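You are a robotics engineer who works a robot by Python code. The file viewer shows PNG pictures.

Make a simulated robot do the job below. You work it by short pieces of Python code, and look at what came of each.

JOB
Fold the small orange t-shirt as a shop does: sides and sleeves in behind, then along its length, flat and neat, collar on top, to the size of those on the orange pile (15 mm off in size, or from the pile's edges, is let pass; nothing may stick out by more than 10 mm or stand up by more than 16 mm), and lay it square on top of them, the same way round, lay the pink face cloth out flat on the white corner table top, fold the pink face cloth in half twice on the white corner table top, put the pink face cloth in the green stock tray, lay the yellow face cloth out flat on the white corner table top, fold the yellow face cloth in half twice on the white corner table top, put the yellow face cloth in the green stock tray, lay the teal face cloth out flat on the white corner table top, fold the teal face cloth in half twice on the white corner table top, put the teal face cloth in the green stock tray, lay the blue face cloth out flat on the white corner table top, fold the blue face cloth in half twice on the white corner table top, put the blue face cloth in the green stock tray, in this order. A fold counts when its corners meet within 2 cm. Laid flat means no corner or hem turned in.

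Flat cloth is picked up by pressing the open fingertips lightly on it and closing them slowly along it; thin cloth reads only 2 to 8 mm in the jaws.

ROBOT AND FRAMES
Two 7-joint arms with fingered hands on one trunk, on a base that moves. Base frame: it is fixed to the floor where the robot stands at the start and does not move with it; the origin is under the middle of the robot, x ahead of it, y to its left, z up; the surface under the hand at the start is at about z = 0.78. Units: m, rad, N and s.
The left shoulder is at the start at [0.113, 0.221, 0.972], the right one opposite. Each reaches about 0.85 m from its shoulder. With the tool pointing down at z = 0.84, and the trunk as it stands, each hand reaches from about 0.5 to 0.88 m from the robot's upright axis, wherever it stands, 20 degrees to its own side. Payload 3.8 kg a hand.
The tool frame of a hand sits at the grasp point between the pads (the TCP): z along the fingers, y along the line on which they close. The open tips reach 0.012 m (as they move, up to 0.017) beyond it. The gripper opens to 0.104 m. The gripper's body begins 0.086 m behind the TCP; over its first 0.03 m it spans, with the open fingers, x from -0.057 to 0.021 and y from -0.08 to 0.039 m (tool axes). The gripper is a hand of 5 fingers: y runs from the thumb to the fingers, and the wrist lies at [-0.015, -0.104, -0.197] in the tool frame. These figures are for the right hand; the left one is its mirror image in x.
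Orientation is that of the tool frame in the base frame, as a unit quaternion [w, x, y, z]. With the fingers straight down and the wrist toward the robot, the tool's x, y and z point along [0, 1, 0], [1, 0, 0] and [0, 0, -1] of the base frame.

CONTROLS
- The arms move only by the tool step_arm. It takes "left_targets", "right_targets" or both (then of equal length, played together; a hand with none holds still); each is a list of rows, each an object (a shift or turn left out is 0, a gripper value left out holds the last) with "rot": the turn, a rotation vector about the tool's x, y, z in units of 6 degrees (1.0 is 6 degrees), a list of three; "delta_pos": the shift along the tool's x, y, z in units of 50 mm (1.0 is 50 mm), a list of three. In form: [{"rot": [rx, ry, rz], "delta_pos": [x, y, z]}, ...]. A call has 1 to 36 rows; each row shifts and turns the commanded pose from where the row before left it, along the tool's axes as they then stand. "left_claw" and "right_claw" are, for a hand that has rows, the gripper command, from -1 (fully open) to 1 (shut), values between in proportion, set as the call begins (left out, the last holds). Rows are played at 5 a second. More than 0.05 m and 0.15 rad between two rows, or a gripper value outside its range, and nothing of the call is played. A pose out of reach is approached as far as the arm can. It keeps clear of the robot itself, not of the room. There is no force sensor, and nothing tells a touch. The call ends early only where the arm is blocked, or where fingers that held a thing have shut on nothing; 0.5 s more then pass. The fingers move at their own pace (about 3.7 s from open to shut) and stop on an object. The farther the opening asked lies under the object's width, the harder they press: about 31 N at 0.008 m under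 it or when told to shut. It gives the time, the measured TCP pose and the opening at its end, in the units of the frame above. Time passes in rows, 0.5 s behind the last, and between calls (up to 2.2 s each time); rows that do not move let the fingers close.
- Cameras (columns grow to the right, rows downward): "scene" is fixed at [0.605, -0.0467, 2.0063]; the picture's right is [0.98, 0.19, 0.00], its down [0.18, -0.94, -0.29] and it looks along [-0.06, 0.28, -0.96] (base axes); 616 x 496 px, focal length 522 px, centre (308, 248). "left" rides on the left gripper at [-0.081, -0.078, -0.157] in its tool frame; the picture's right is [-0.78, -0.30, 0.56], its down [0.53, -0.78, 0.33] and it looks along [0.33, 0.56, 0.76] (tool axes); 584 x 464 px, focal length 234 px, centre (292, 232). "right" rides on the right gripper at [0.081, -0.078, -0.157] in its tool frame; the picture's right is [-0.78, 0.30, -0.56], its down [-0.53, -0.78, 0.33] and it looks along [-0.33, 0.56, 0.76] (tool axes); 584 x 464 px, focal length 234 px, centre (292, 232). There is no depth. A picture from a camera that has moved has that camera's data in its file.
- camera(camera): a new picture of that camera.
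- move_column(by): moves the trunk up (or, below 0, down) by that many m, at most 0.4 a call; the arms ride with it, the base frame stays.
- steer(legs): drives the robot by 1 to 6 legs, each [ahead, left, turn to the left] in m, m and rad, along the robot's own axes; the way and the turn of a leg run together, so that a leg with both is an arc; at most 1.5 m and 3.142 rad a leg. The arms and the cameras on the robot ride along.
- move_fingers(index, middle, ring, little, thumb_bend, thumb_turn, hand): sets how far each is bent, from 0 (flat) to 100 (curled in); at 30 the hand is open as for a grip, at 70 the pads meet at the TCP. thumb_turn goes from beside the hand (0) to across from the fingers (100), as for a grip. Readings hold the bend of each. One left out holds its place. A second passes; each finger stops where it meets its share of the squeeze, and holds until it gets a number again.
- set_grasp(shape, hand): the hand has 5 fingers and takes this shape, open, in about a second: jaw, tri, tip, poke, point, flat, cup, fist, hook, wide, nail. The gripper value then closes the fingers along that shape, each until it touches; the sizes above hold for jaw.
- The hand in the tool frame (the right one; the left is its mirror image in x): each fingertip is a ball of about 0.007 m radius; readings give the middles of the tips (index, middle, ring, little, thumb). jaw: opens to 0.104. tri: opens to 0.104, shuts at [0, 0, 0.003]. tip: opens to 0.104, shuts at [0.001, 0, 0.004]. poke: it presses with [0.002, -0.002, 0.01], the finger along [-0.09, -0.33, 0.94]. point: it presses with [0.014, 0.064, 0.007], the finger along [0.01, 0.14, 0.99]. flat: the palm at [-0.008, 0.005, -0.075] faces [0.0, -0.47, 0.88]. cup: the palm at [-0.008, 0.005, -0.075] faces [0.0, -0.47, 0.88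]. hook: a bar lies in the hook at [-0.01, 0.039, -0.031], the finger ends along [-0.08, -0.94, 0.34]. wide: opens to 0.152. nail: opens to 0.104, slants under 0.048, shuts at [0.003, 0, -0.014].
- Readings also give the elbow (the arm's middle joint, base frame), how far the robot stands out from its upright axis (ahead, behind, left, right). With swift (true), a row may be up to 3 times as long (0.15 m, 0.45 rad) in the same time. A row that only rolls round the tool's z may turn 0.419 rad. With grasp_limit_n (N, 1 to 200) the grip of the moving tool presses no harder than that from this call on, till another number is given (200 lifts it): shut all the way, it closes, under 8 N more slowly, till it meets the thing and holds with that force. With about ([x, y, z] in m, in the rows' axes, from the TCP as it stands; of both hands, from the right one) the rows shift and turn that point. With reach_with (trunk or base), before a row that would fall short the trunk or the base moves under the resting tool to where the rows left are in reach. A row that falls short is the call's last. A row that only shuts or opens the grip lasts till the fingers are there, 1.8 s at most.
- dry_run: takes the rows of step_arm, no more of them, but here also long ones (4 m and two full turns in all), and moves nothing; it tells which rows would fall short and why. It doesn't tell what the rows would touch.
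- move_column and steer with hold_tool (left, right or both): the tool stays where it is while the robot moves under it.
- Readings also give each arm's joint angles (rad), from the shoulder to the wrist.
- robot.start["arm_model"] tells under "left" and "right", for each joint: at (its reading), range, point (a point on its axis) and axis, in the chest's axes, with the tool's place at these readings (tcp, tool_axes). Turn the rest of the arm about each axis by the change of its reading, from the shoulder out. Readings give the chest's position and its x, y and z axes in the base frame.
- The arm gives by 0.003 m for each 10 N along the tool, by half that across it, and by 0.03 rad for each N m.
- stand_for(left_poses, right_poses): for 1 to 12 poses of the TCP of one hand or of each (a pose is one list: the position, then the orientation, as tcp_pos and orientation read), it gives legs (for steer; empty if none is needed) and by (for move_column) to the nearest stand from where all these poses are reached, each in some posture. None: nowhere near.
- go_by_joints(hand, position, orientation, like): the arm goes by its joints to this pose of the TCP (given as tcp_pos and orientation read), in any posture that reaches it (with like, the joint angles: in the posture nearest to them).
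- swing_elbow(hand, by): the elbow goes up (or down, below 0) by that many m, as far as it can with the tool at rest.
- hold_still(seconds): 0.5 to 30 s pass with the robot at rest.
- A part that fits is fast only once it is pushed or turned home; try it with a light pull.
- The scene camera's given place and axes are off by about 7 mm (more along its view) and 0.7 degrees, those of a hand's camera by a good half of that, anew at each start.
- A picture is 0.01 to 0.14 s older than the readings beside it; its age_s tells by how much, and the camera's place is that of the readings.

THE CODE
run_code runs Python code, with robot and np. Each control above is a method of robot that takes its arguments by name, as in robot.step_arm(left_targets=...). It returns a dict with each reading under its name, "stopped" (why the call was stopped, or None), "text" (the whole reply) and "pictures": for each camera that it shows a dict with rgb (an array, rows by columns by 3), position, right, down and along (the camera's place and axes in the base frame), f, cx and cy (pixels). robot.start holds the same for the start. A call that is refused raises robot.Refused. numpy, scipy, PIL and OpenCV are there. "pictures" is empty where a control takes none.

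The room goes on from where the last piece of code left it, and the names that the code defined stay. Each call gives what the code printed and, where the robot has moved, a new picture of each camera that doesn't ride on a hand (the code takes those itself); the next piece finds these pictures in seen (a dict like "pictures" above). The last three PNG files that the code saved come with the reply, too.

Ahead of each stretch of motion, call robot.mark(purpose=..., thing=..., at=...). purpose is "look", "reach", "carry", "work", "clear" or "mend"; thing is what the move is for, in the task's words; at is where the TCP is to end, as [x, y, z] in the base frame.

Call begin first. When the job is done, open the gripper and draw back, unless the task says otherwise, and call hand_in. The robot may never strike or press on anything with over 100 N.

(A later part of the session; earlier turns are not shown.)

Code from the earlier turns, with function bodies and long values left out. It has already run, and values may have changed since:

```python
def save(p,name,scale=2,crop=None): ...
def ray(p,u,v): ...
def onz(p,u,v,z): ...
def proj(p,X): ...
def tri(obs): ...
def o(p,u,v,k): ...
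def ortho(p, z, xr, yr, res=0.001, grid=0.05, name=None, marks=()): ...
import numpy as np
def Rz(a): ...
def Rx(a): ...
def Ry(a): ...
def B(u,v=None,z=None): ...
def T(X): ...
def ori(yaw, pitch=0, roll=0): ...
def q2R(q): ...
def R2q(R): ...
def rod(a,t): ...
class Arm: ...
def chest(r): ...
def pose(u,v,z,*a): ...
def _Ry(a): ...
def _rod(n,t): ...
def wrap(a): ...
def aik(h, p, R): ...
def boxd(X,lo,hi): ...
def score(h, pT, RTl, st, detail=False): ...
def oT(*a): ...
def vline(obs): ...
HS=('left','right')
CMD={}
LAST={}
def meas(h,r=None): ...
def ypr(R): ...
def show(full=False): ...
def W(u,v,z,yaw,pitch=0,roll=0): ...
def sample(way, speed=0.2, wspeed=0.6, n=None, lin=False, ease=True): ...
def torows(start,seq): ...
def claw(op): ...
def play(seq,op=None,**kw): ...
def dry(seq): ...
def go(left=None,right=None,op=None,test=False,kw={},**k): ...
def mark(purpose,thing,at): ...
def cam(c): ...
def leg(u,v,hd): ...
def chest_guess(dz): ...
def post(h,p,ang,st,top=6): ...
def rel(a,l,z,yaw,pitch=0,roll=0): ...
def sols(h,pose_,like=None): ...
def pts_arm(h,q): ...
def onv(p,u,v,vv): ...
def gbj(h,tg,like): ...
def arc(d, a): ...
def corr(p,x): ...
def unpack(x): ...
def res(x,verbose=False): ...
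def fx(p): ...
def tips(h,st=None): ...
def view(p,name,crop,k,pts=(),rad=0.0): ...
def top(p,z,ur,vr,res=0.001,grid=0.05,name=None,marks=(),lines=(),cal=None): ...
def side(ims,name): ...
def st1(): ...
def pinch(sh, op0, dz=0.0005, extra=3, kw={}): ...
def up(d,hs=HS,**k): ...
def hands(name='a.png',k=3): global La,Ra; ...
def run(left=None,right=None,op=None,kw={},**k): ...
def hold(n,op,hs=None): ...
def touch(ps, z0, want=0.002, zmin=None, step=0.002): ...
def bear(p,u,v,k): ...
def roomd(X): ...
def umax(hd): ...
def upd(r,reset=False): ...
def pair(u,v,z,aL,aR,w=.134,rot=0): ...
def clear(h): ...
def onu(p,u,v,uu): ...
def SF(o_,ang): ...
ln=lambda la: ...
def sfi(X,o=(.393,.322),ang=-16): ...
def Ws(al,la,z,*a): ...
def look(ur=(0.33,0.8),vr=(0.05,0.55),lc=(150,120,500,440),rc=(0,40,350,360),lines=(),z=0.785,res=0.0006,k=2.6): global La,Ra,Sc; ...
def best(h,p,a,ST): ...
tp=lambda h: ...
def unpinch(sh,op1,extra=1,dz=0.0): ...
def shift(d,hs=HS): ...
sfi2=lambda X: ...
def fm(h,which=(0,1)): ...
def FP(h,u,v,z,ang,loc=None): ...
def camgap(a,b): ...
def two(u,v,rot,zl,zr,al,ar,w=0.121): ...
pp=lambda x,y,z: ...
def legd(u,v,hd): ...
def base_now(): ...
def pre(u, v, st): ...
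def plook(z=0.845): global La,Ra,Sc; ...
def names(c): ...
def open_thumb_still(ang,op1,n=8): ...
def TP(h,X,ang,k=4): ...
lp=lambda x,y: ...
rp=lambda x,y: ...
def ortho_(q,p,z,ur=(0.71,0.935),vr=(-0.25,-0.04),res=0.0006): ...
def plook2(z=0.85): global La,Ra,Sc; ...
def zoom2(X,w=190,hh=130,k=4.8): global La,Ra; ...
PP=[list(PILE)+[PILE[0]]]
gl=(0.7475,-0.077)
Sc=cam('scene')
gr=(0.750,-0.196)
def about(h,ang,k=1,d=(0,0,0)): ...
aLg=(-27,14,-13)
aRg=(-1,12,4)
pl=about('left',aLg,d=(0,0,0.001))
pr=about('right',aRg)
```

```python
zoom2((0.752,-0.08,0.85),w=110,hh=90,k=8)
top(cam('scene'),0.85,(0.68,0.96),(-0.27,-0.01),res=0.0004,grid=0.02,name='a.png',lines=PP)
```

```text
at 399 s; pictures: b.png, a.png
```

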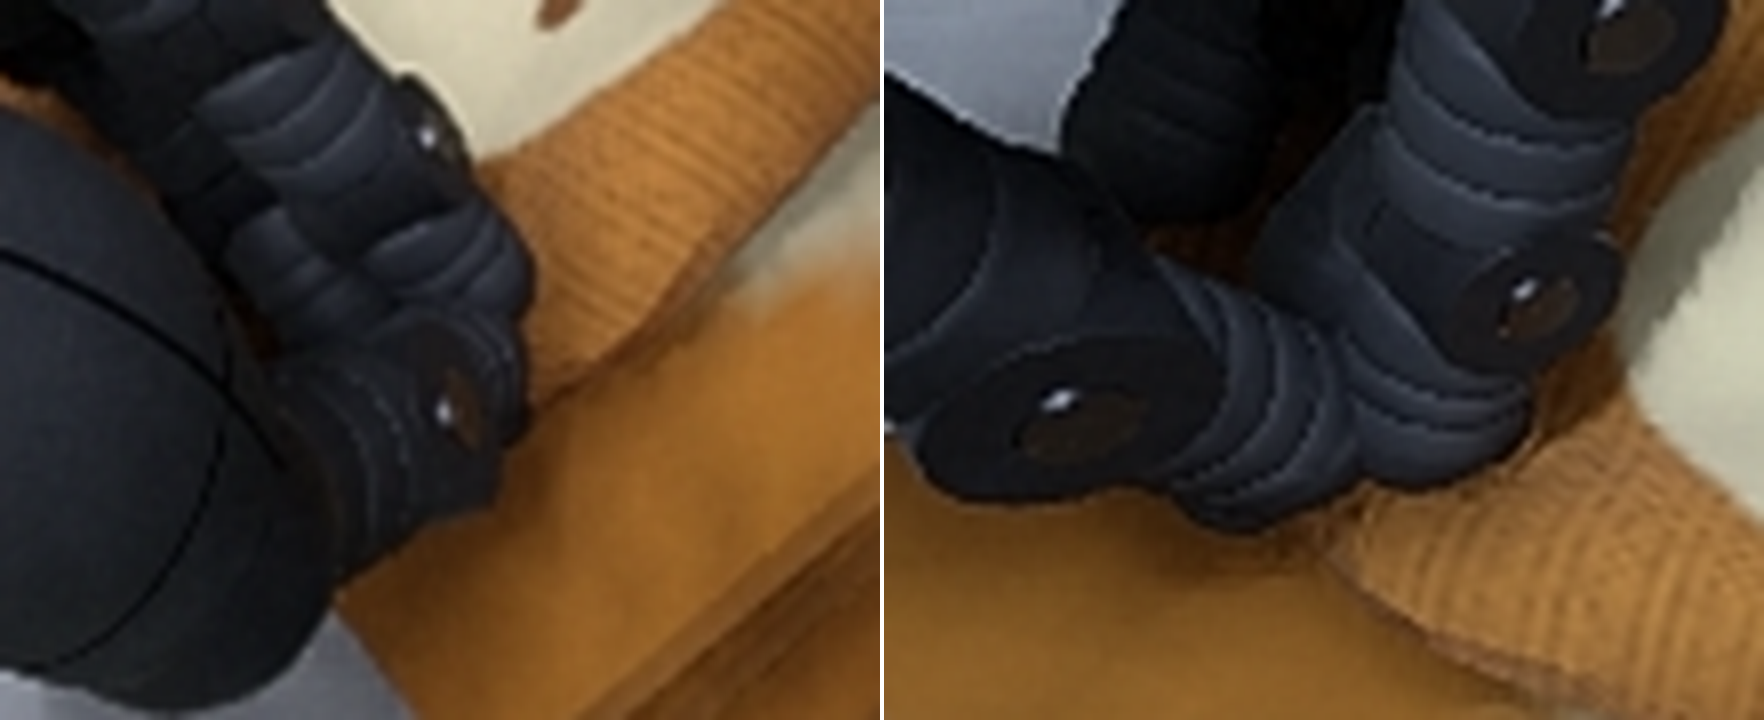

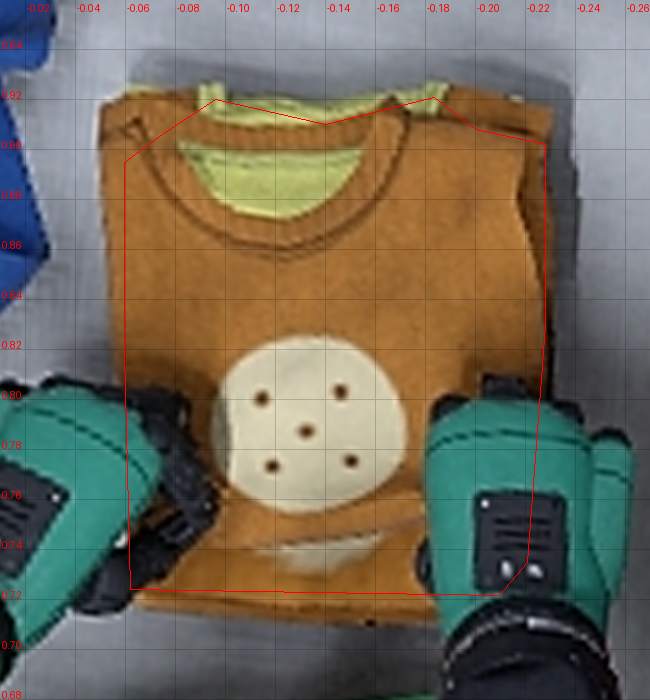

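```python
sq={h:[(CMD[h][0]+np.array([0,0,dz]),CMD[h][1]) for dz in (0.0015,0.003,0.003,0.003,0.006,0.011,0.016)] for h in HS}
play(sq,{h:0 for h in HS});st1();print(tp('left'),tp('right'))
zoom2((0.755,-0.135,0.855),w=260,hh=200,k=3.5)
```

```text
l cz 0.8667 err [-1.7 -0.4  1.4] op 0.0016 tipz [0.8664 0.8633 0.8651] b [72.0, 71.0, 72.0, 72.0, 66.0, 100.0] | r cz 0.8664 err [-0.1  1.1  1.9] op 0.0 tipz [0.8646 0.8634 0.8625] b [68.0, 70.0, 72.0, 72.0, 70.0, 100.0]
[array([ 0.75412616, -0.08729349]), array([ 0.76292652, -0.07450628]), array([ 0.76859336, -0.05868155]), array([ 0.74915825, -0.07971679])] [array([ 0.76840581, -0.18964763]), array([ 0.77005505, -0.20542648]), array([ 0.7620541 , -0.22379791]), array([ 0.75235122, -0.19489334])]
at 401 s; pictures: scene, b.png
```

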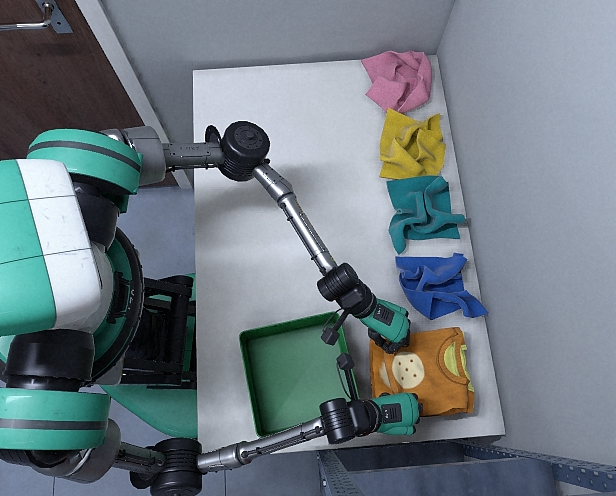

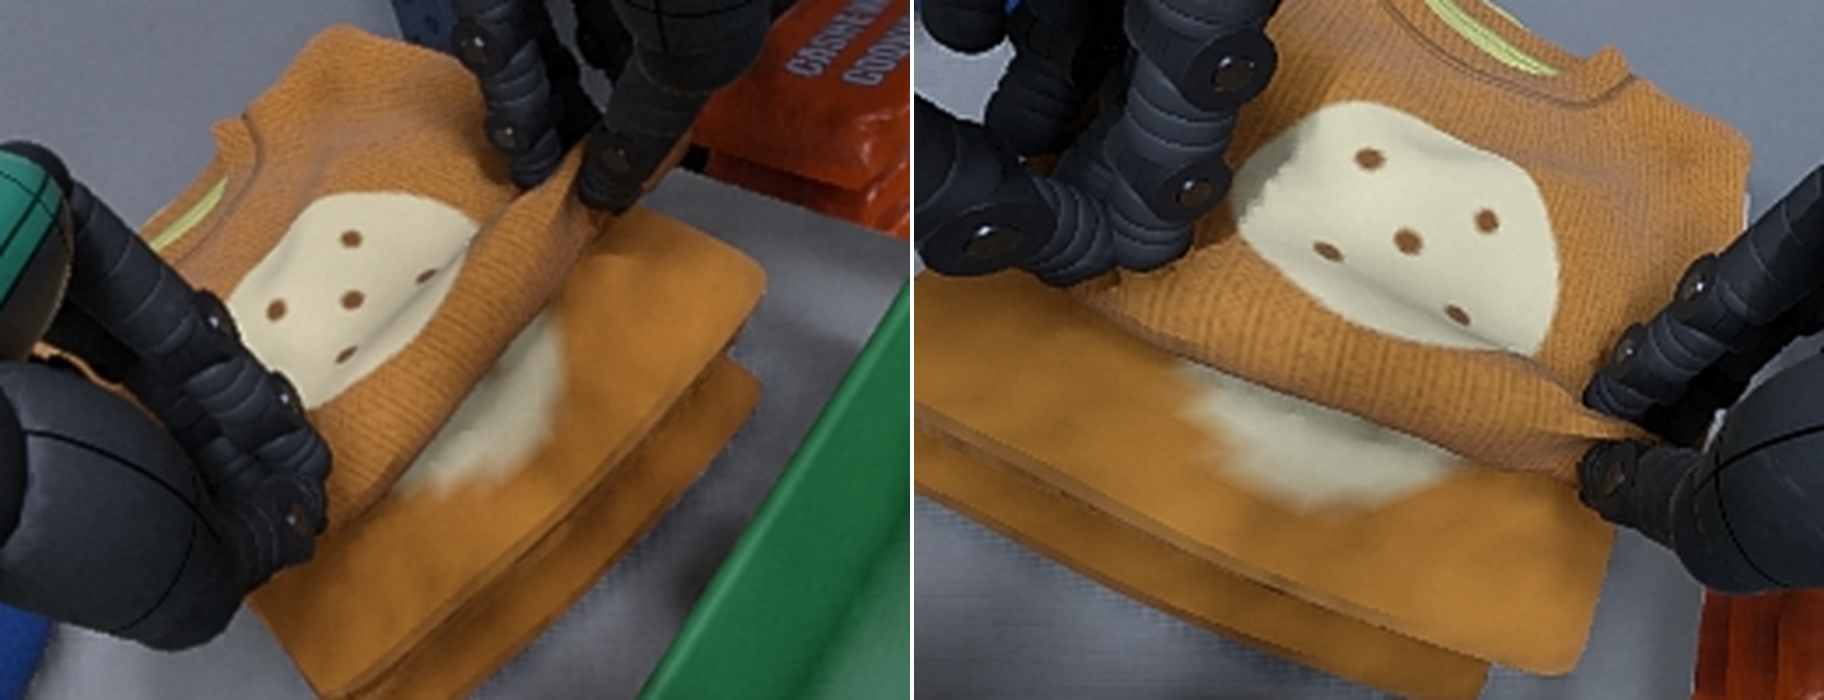

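```python
aLg=(-27,6,-13);aRg=(-1,5,4)
pl=about('left',aLg,k=4,d=(-0.028,0.004,0.0));pr=about('right',aRg,k=4,d=(-0.028,0.004,0.0))
print(camgap(pl,pr),T(pl[0]),T(pr[0]))
mark('mend','small orange t-shirt',pr)
run(left=[pl],right=[pr],speed=0.04)
st1();print(tp('left'),tp('right'));clear('right')
plook2(0.85)
```

```text
0.047877521891943504 [ 0.73097023 -0.07883952  0.86548678] [ 0.73511883 -0.19224805  0.86512232]
l cz 0.8655 err [-1.4  0.1  0.8] op 0.0016 tipz [0.8647 0.8613 0.8645] b [72.0, 71.0, 72.0, 72.0, 66.0, 100.0] | r cz 0.8651 err [-0.4  0.6  1.8] op 0.0 tipz [0.8625 0.8611 0.8624] b [68.0, 70.0, 72.0, 72.0, 70.0, 100.0]
[array([ 0.72629753, -0.08300076]), array([ 0.73506293, -0.07025703]), array([ 0.74106213, -0.05453706]), array([ 0.72145017, -0.07523105])] [array([ 0.74025683, -0.18599684]), array([ 0.74179558, -0.20176579]), array([ 0.73433015, -0.2201763 ]), array([ 0.72407519, -0.19129175])]
right clearance 0.039 at [ 0.59 -0.22  1.04] wrist [ 0.613 -0.217  1.052]
at 402 s; pictures: scene, a.png, b.png
```

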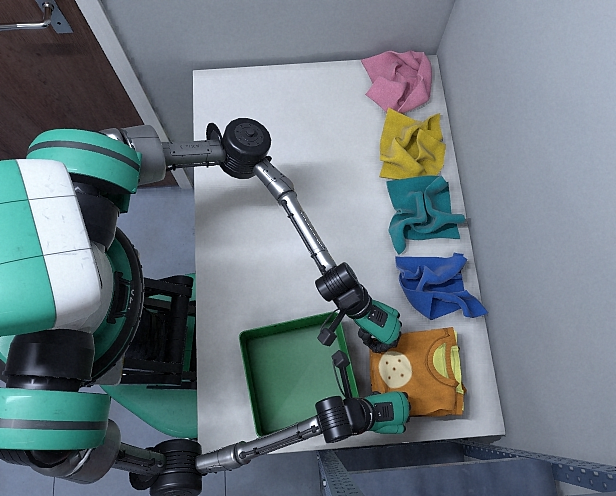

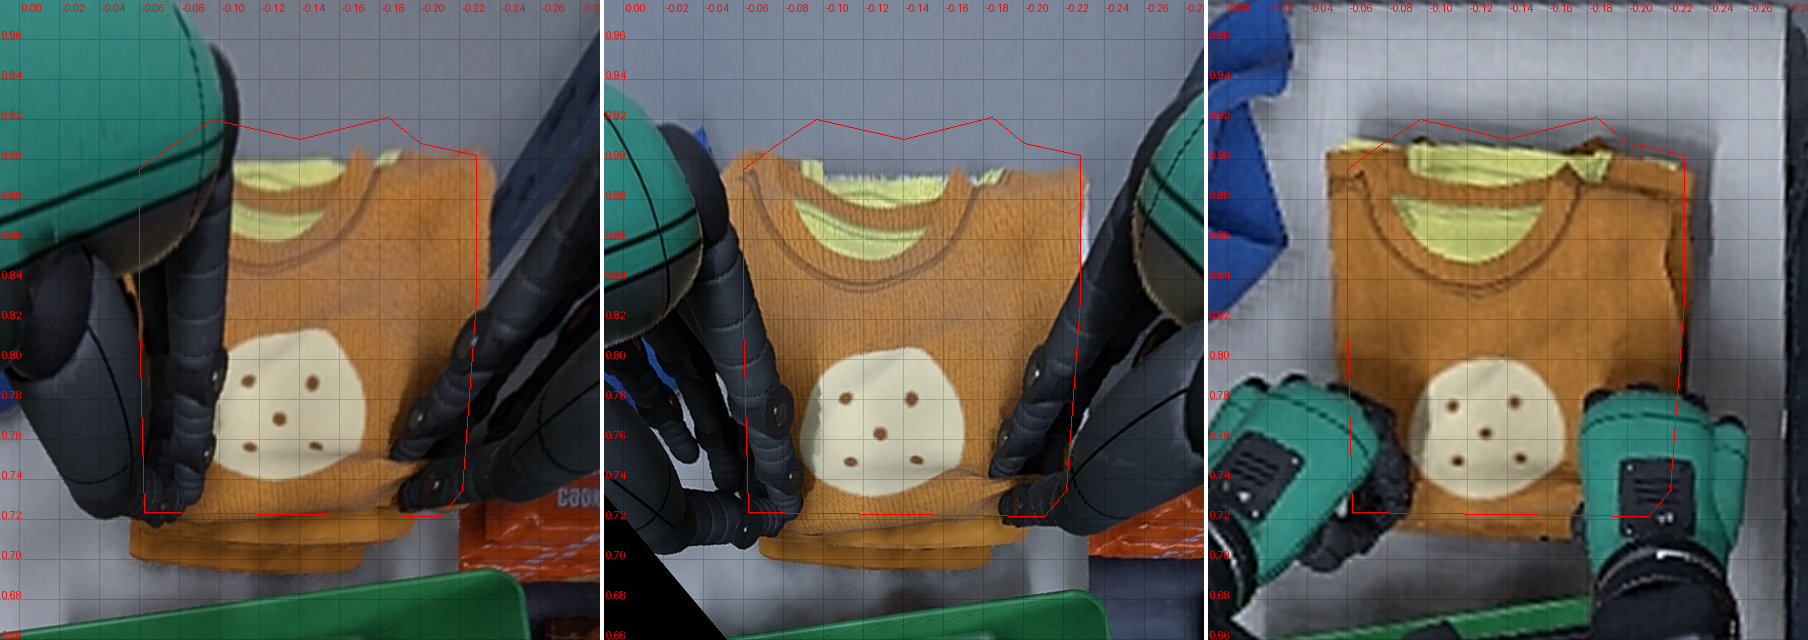

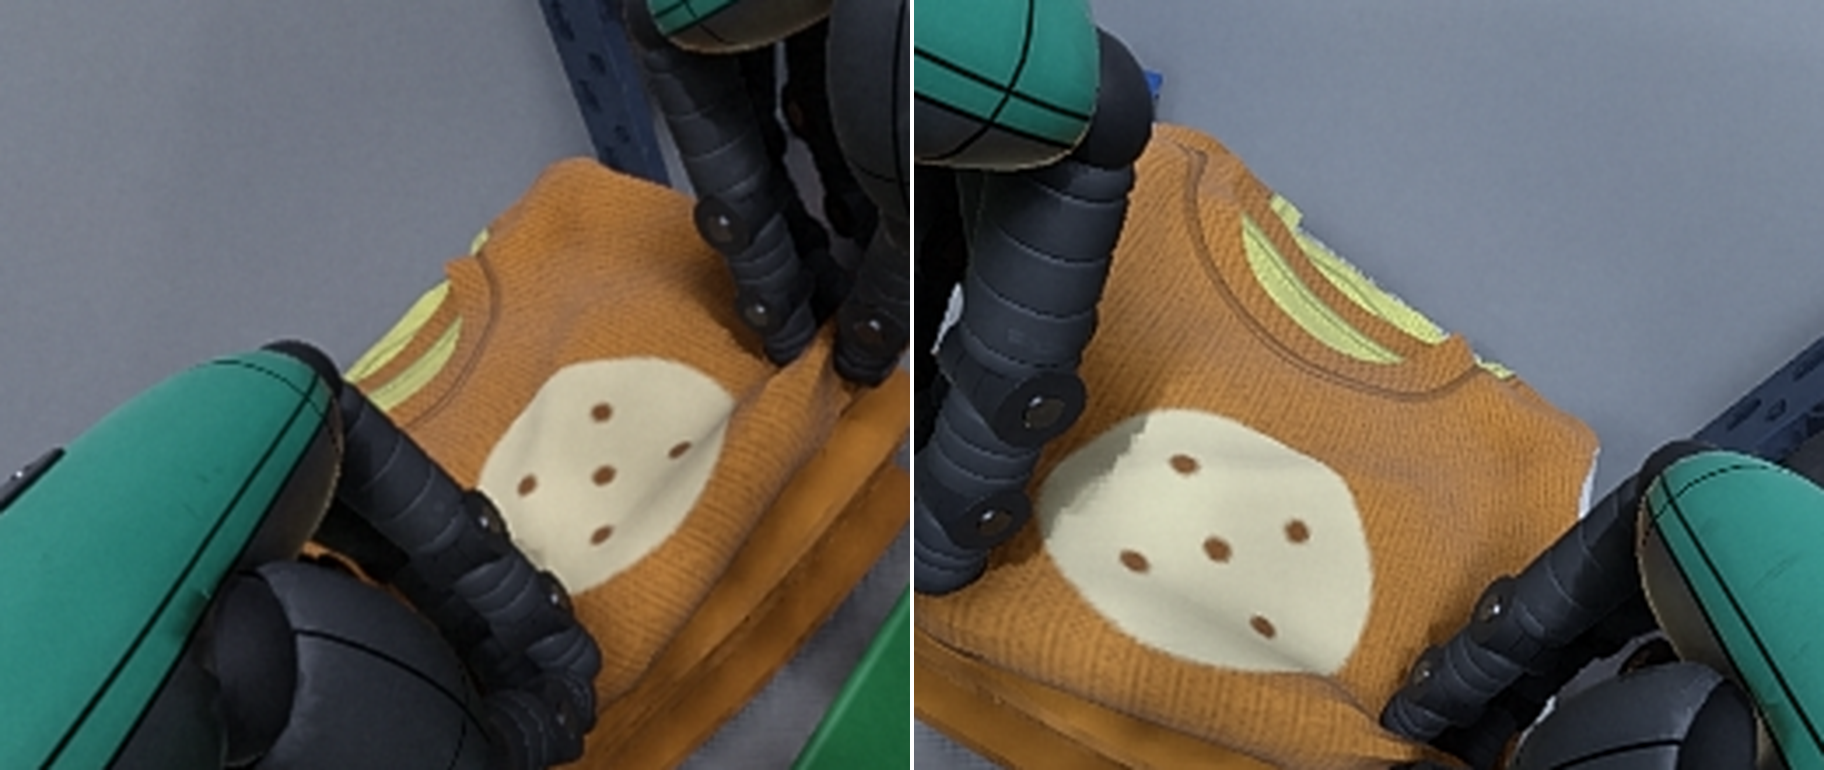

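```python
pl=about('left',aLg,k=4,d=(-0.014,0.002,-0.003));pr=about('right',aRg,k=4,d=(-0.014,0.002,-0.003))
run(left=[pl],right=[pr],speed=0.04)
st1();print(tp('left'),tp('right'));clear('right')
plook2(0.85)
top(Sc,0.85,(0.68,0.96),(-0.27,-0.01),res=0.0004,grid=0.02,name='c.png',lines=PP)
```

```text
l cz 0.8625 err [-1.6 -0.2  1.3] op 0.0016 tipz [0.862  0.8577 0.8614] b [71.0, 72.0, 72.0, 72.0, 66.0, 100.0] | r cz 0.8621 err [-0.9  1.2  1.3] op 0.0 tipz [0.859  0.8576 0.8589] b [68.0, 70.0, 72.0, 72.0, 70.0, 100.0]
[array([ 0.71292116, -0.08207219]), array([ 0.72050302, -0.06828309]), array([ 0.72678752, -0.05287895]), array([ 0.70774233, -0.07226263])] [array([ 0.72571733, -0.18341752]), array([ 0.72725608, -0.19918647]), array([ 0.71979065, -0.21759698]), array([ 0.70953569, -0.18871243])]
right clearance 0.042 at [ 0.57 -0.22  1.04] wrist [ 0.598 -0.215  1.049]
at 403 s; pictures: scene, a.png, b.png, c.png
```

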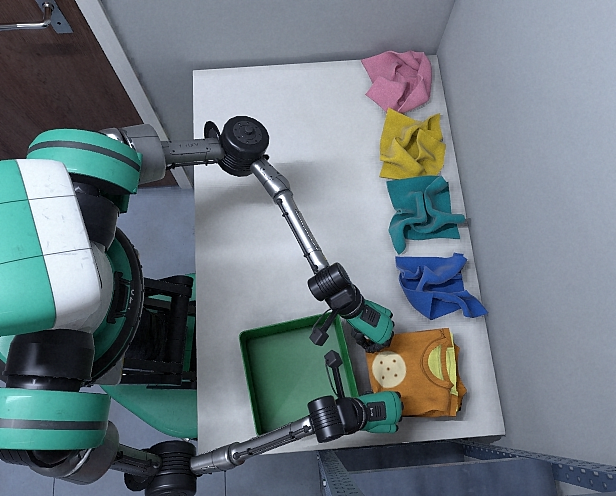

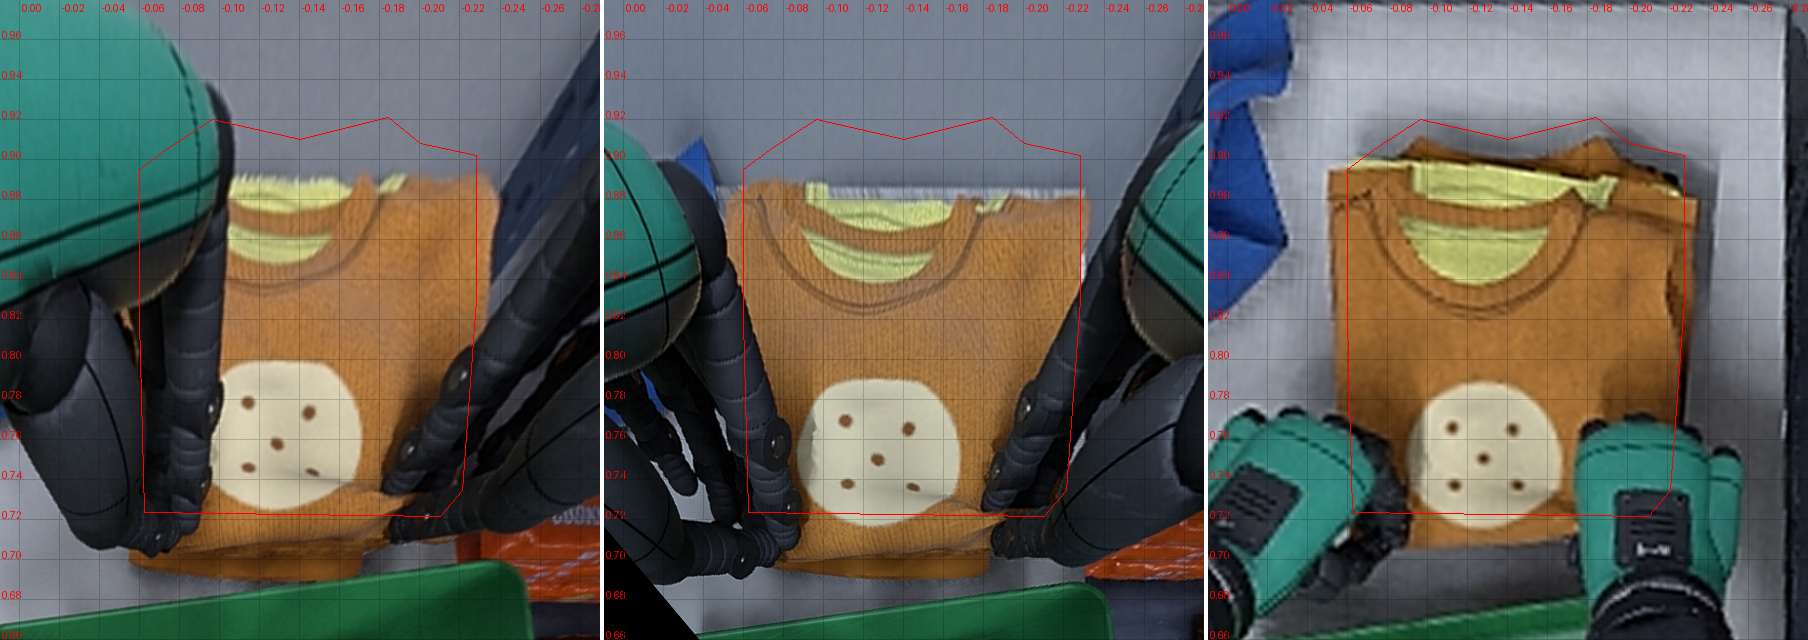

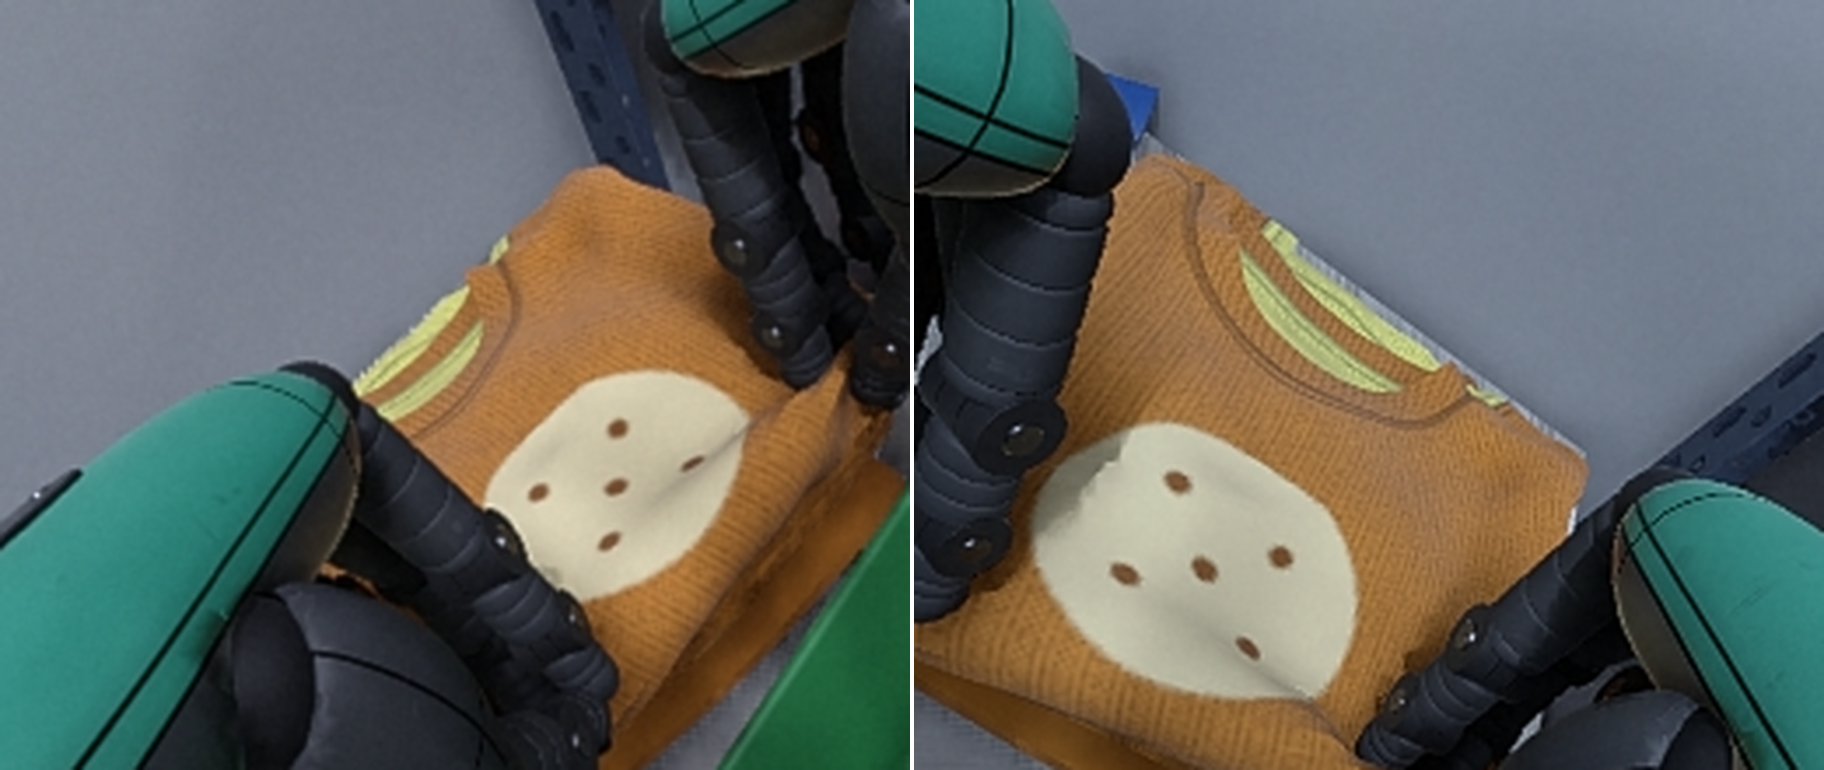

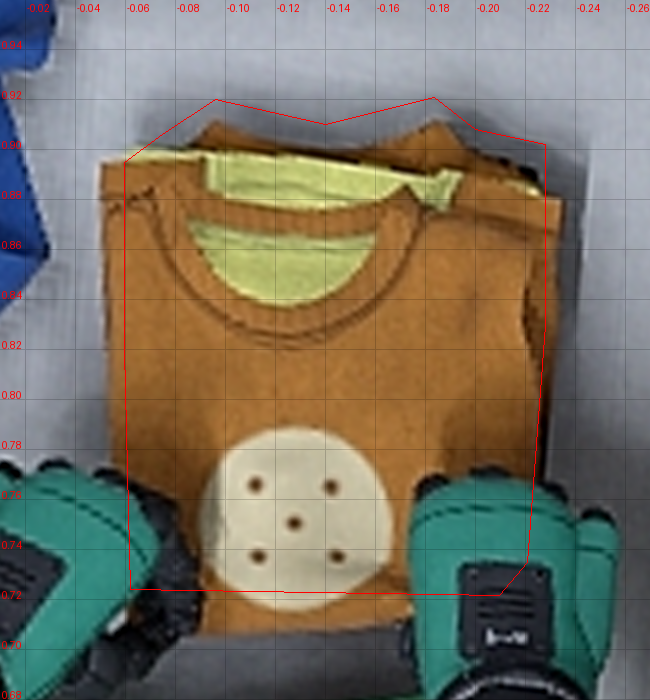

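```python
pl=about('left',aLg,k=4,d=(-0.011,0.0,0.0))
print(camgap(pl,CMD['right']))
run(left=[pl],speed=0.04)
st1();print(tp('left'),tp('right'))
plook2(0.85)
top(Sc,0.85,(0.68,0.96),(-0.27,-0.01),res=0.0004,grid=0.02,name='c.png',lines=PP)
```

```text
0.05309812161046389
l cz 0.8625 err [-1.   0.   1.2] op 0.0015 tipz [0.8619 0.8576 0.8613] b [71.0, 72.0, 72.0, 72.0, 66.0, 100.0] | r cz 0.8621 err [-0.8  1.   1.3] op 0.0 tipz [0.859  0.8576 0.8589] b [68.0, 70.0, 72.0, 72.0, 70.0, 100.0]
[array([ 0.70262113, -0.08180796]), array([ 0.71020772, -0.06801364]), array([ 0.71648835, -0.05260828]), array([ 0.69744119, -0.07199907])] [array([ 0.7258412 , -0.18364878]), array([ 0.72742424, -0.19941355]), array([ 0.72001008, -0.21784432]), array([ 0.70967447, -0.18898904])]
at 404 s; pictures: scene, a.png, b.png, c.png
```

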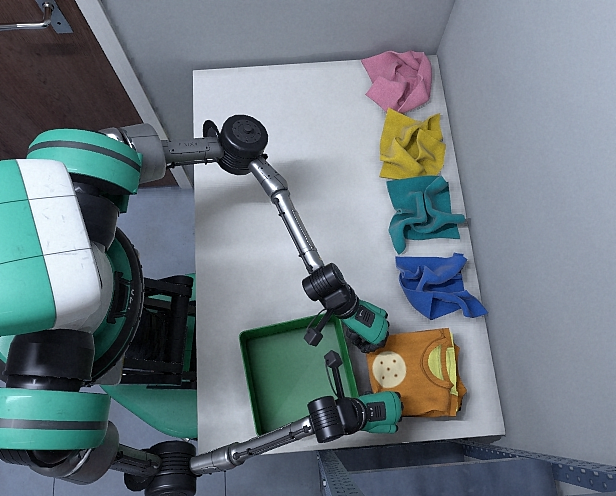

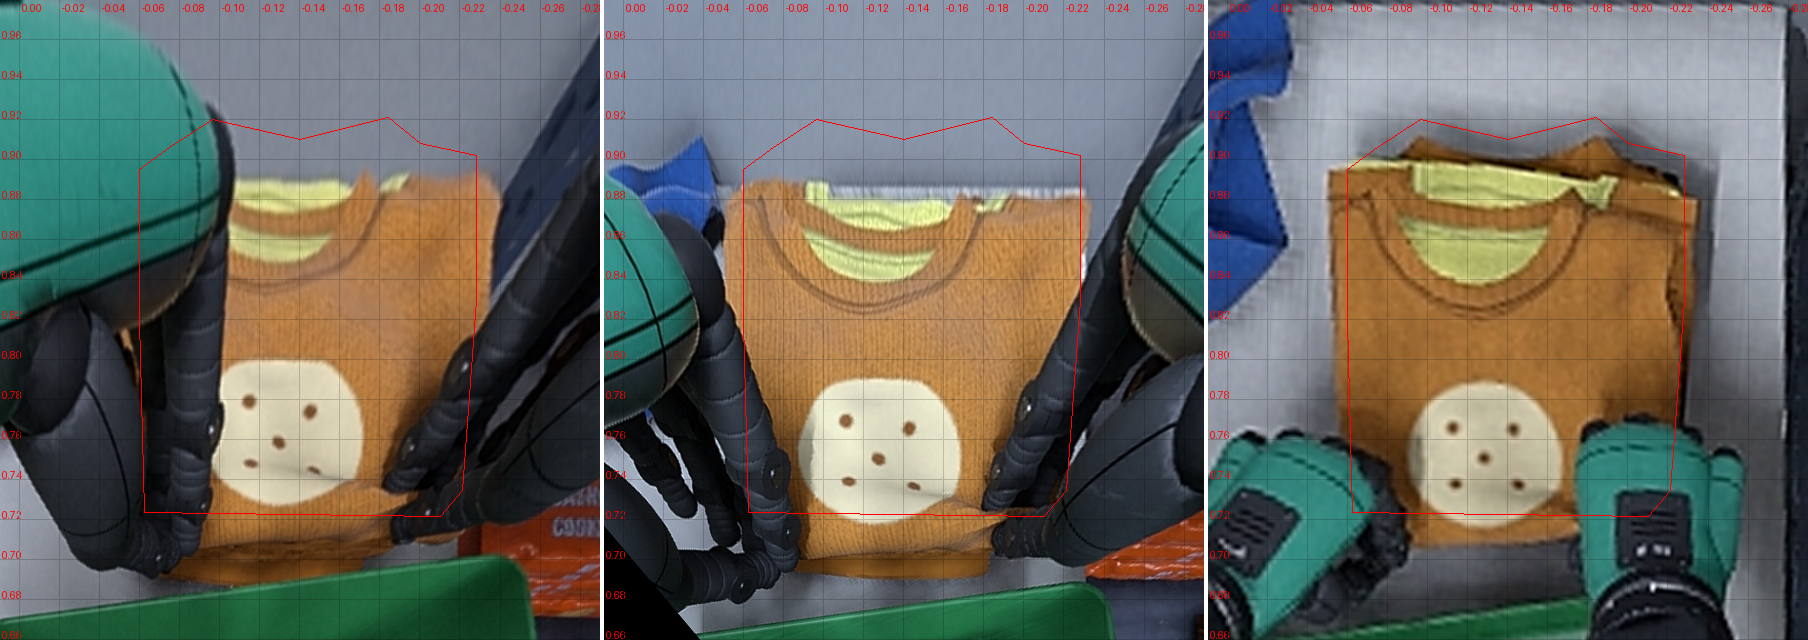

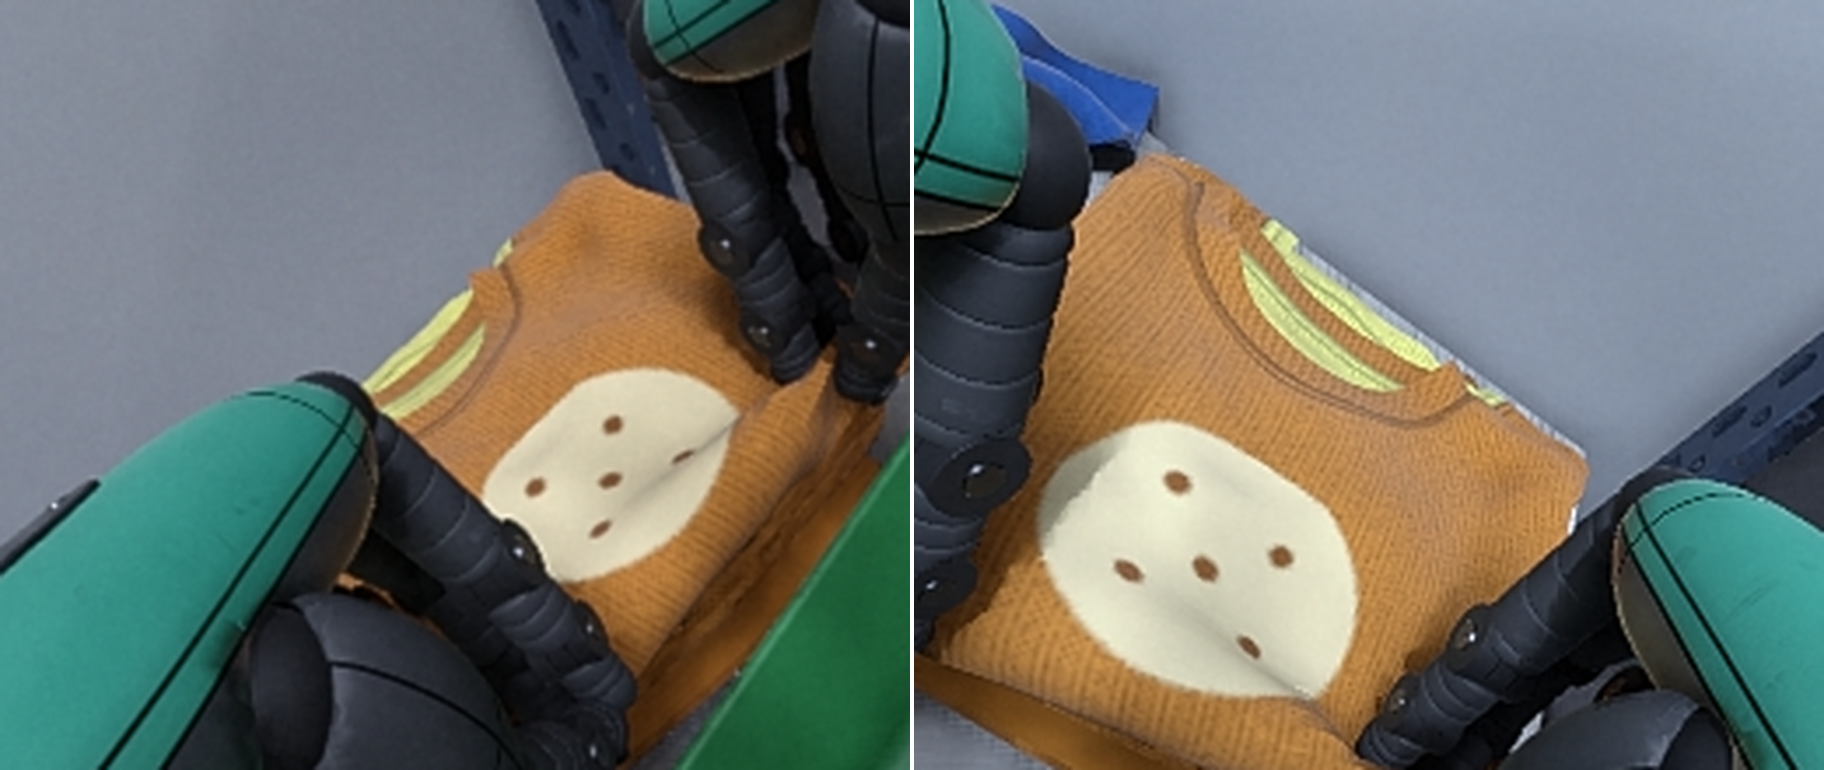

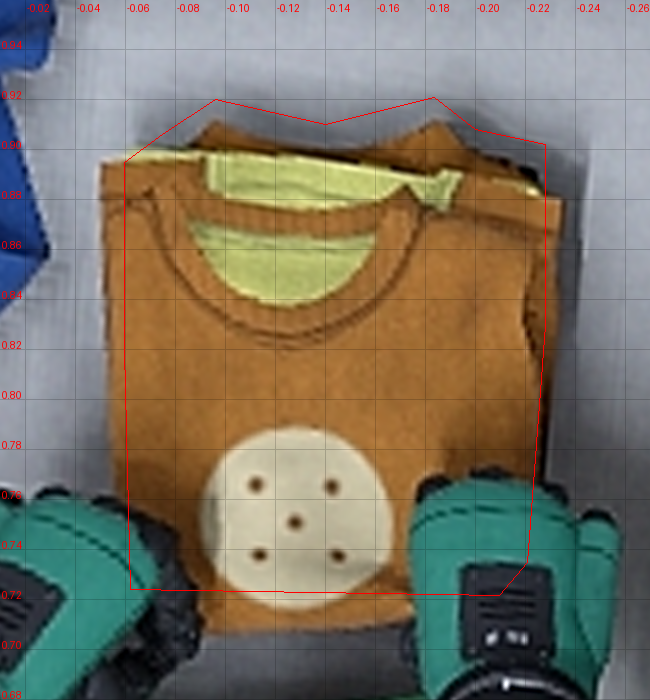

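```python
zoom2((0.712,-0.08,0.85),w=150,hh=120,k=6)
```

```text
at 404 s; pictures: b.png
```

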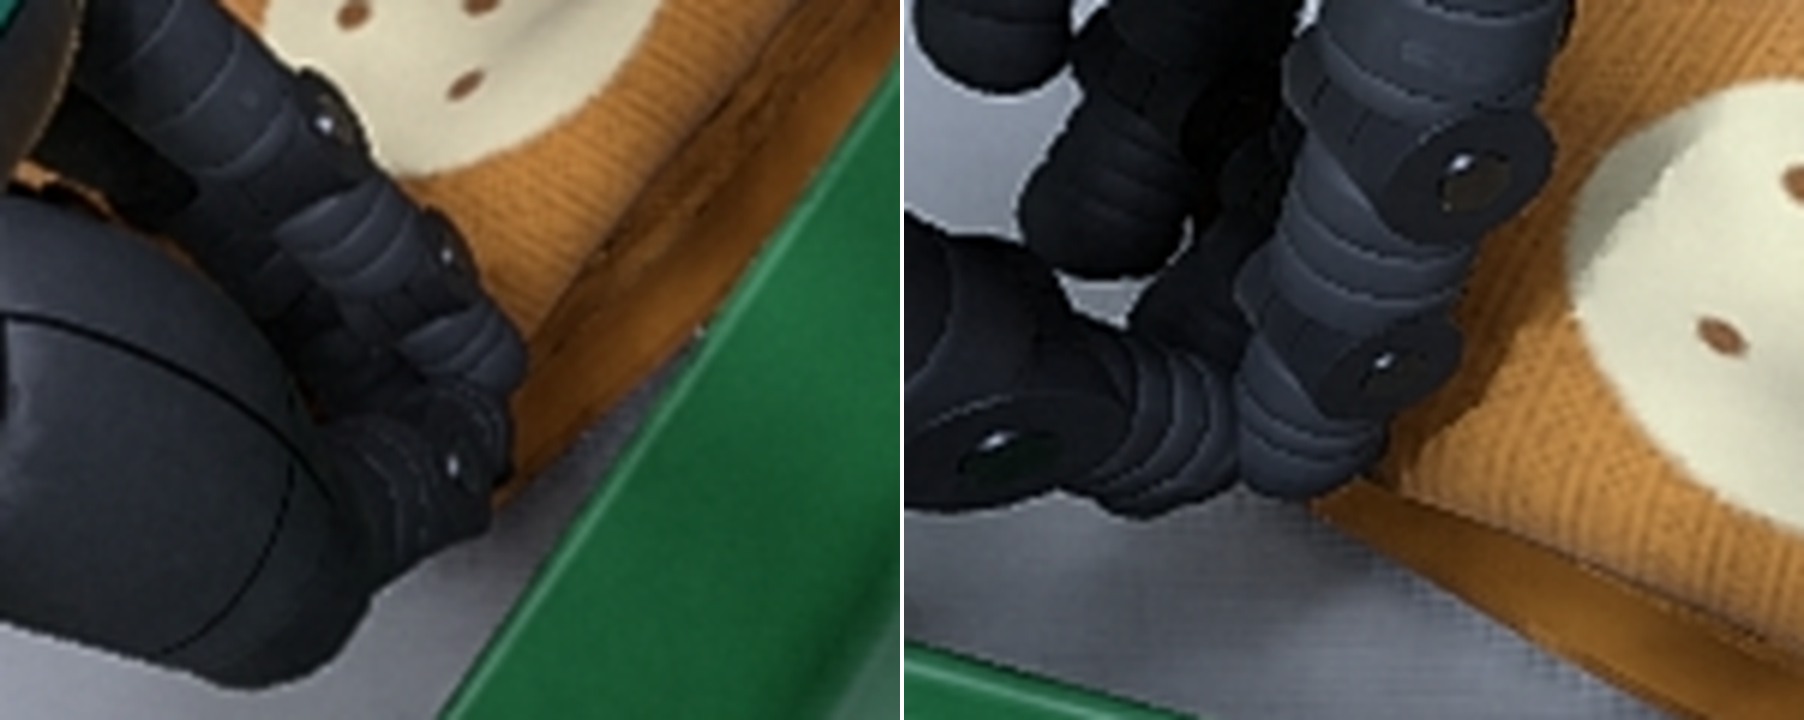

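```python
mark('clear','small orange t-shirt',W(0.74,-0.2,0.9,*aRg))
p,Rm=CMD['right'];run(right=[(p+np.array([0,0,-0.004]),Rm)],left=[W(0.715,-0.07,0.885,*aLg)],speed=0.06)
open_thumb_still({'right':(-1,5,5,4)},0.022,n=6)
st1()
aLp=(-27,14,-10);aRp=(-1,14,4)
pl=W(0.80,-0.068,0.905,*aLp);pr=W(0.80,-0.205,0.905,*aRp)
p,Rm=CMD['right']
print(camgap(pl,pr))
run(left=[W(0.73,-0.068,0.90,*aLg),pl],right=[(p+B(np.array([0.0,0,0.035])),Rm),pr],speed=0.12)
clear('right');plook2(0.85)
top(Sc,0.85,(0.68,0.96),(-0.27,-0.01),res=0.0004,grid=0.02,name='c.png',lines=PP)
```

```text
EXTRA {'stopped in row 6 (left hand)': 'the held thing left the tool; the commanded pose is now the measured one'}
STOPPED: stopped in row 6 (left hand): the held thing left the tool; the commanded pose is now the measured one
l cz 0.8868 err [0. 0. 0.] op 0.0 tipz [0.8854 0.8812 0.884 ] b [71.0, 71.0, 71.0, 71.0, 66.0, 100.0] | r cz 0.8609 err [0. 0. 0.] op 0.0229 tipz [0.8589 0.8575 0.8563] b [62.0, 62.0, 62.0, 62.0, 61.0, 100.0]
0.06667098273046577
right clearance 0.029 at [ 0.62 -0.23  1.06] wrist [ 0.65  -0.229  1.07 ]
at 408 s; pictures: scene, a.png, b.png, c.png
```

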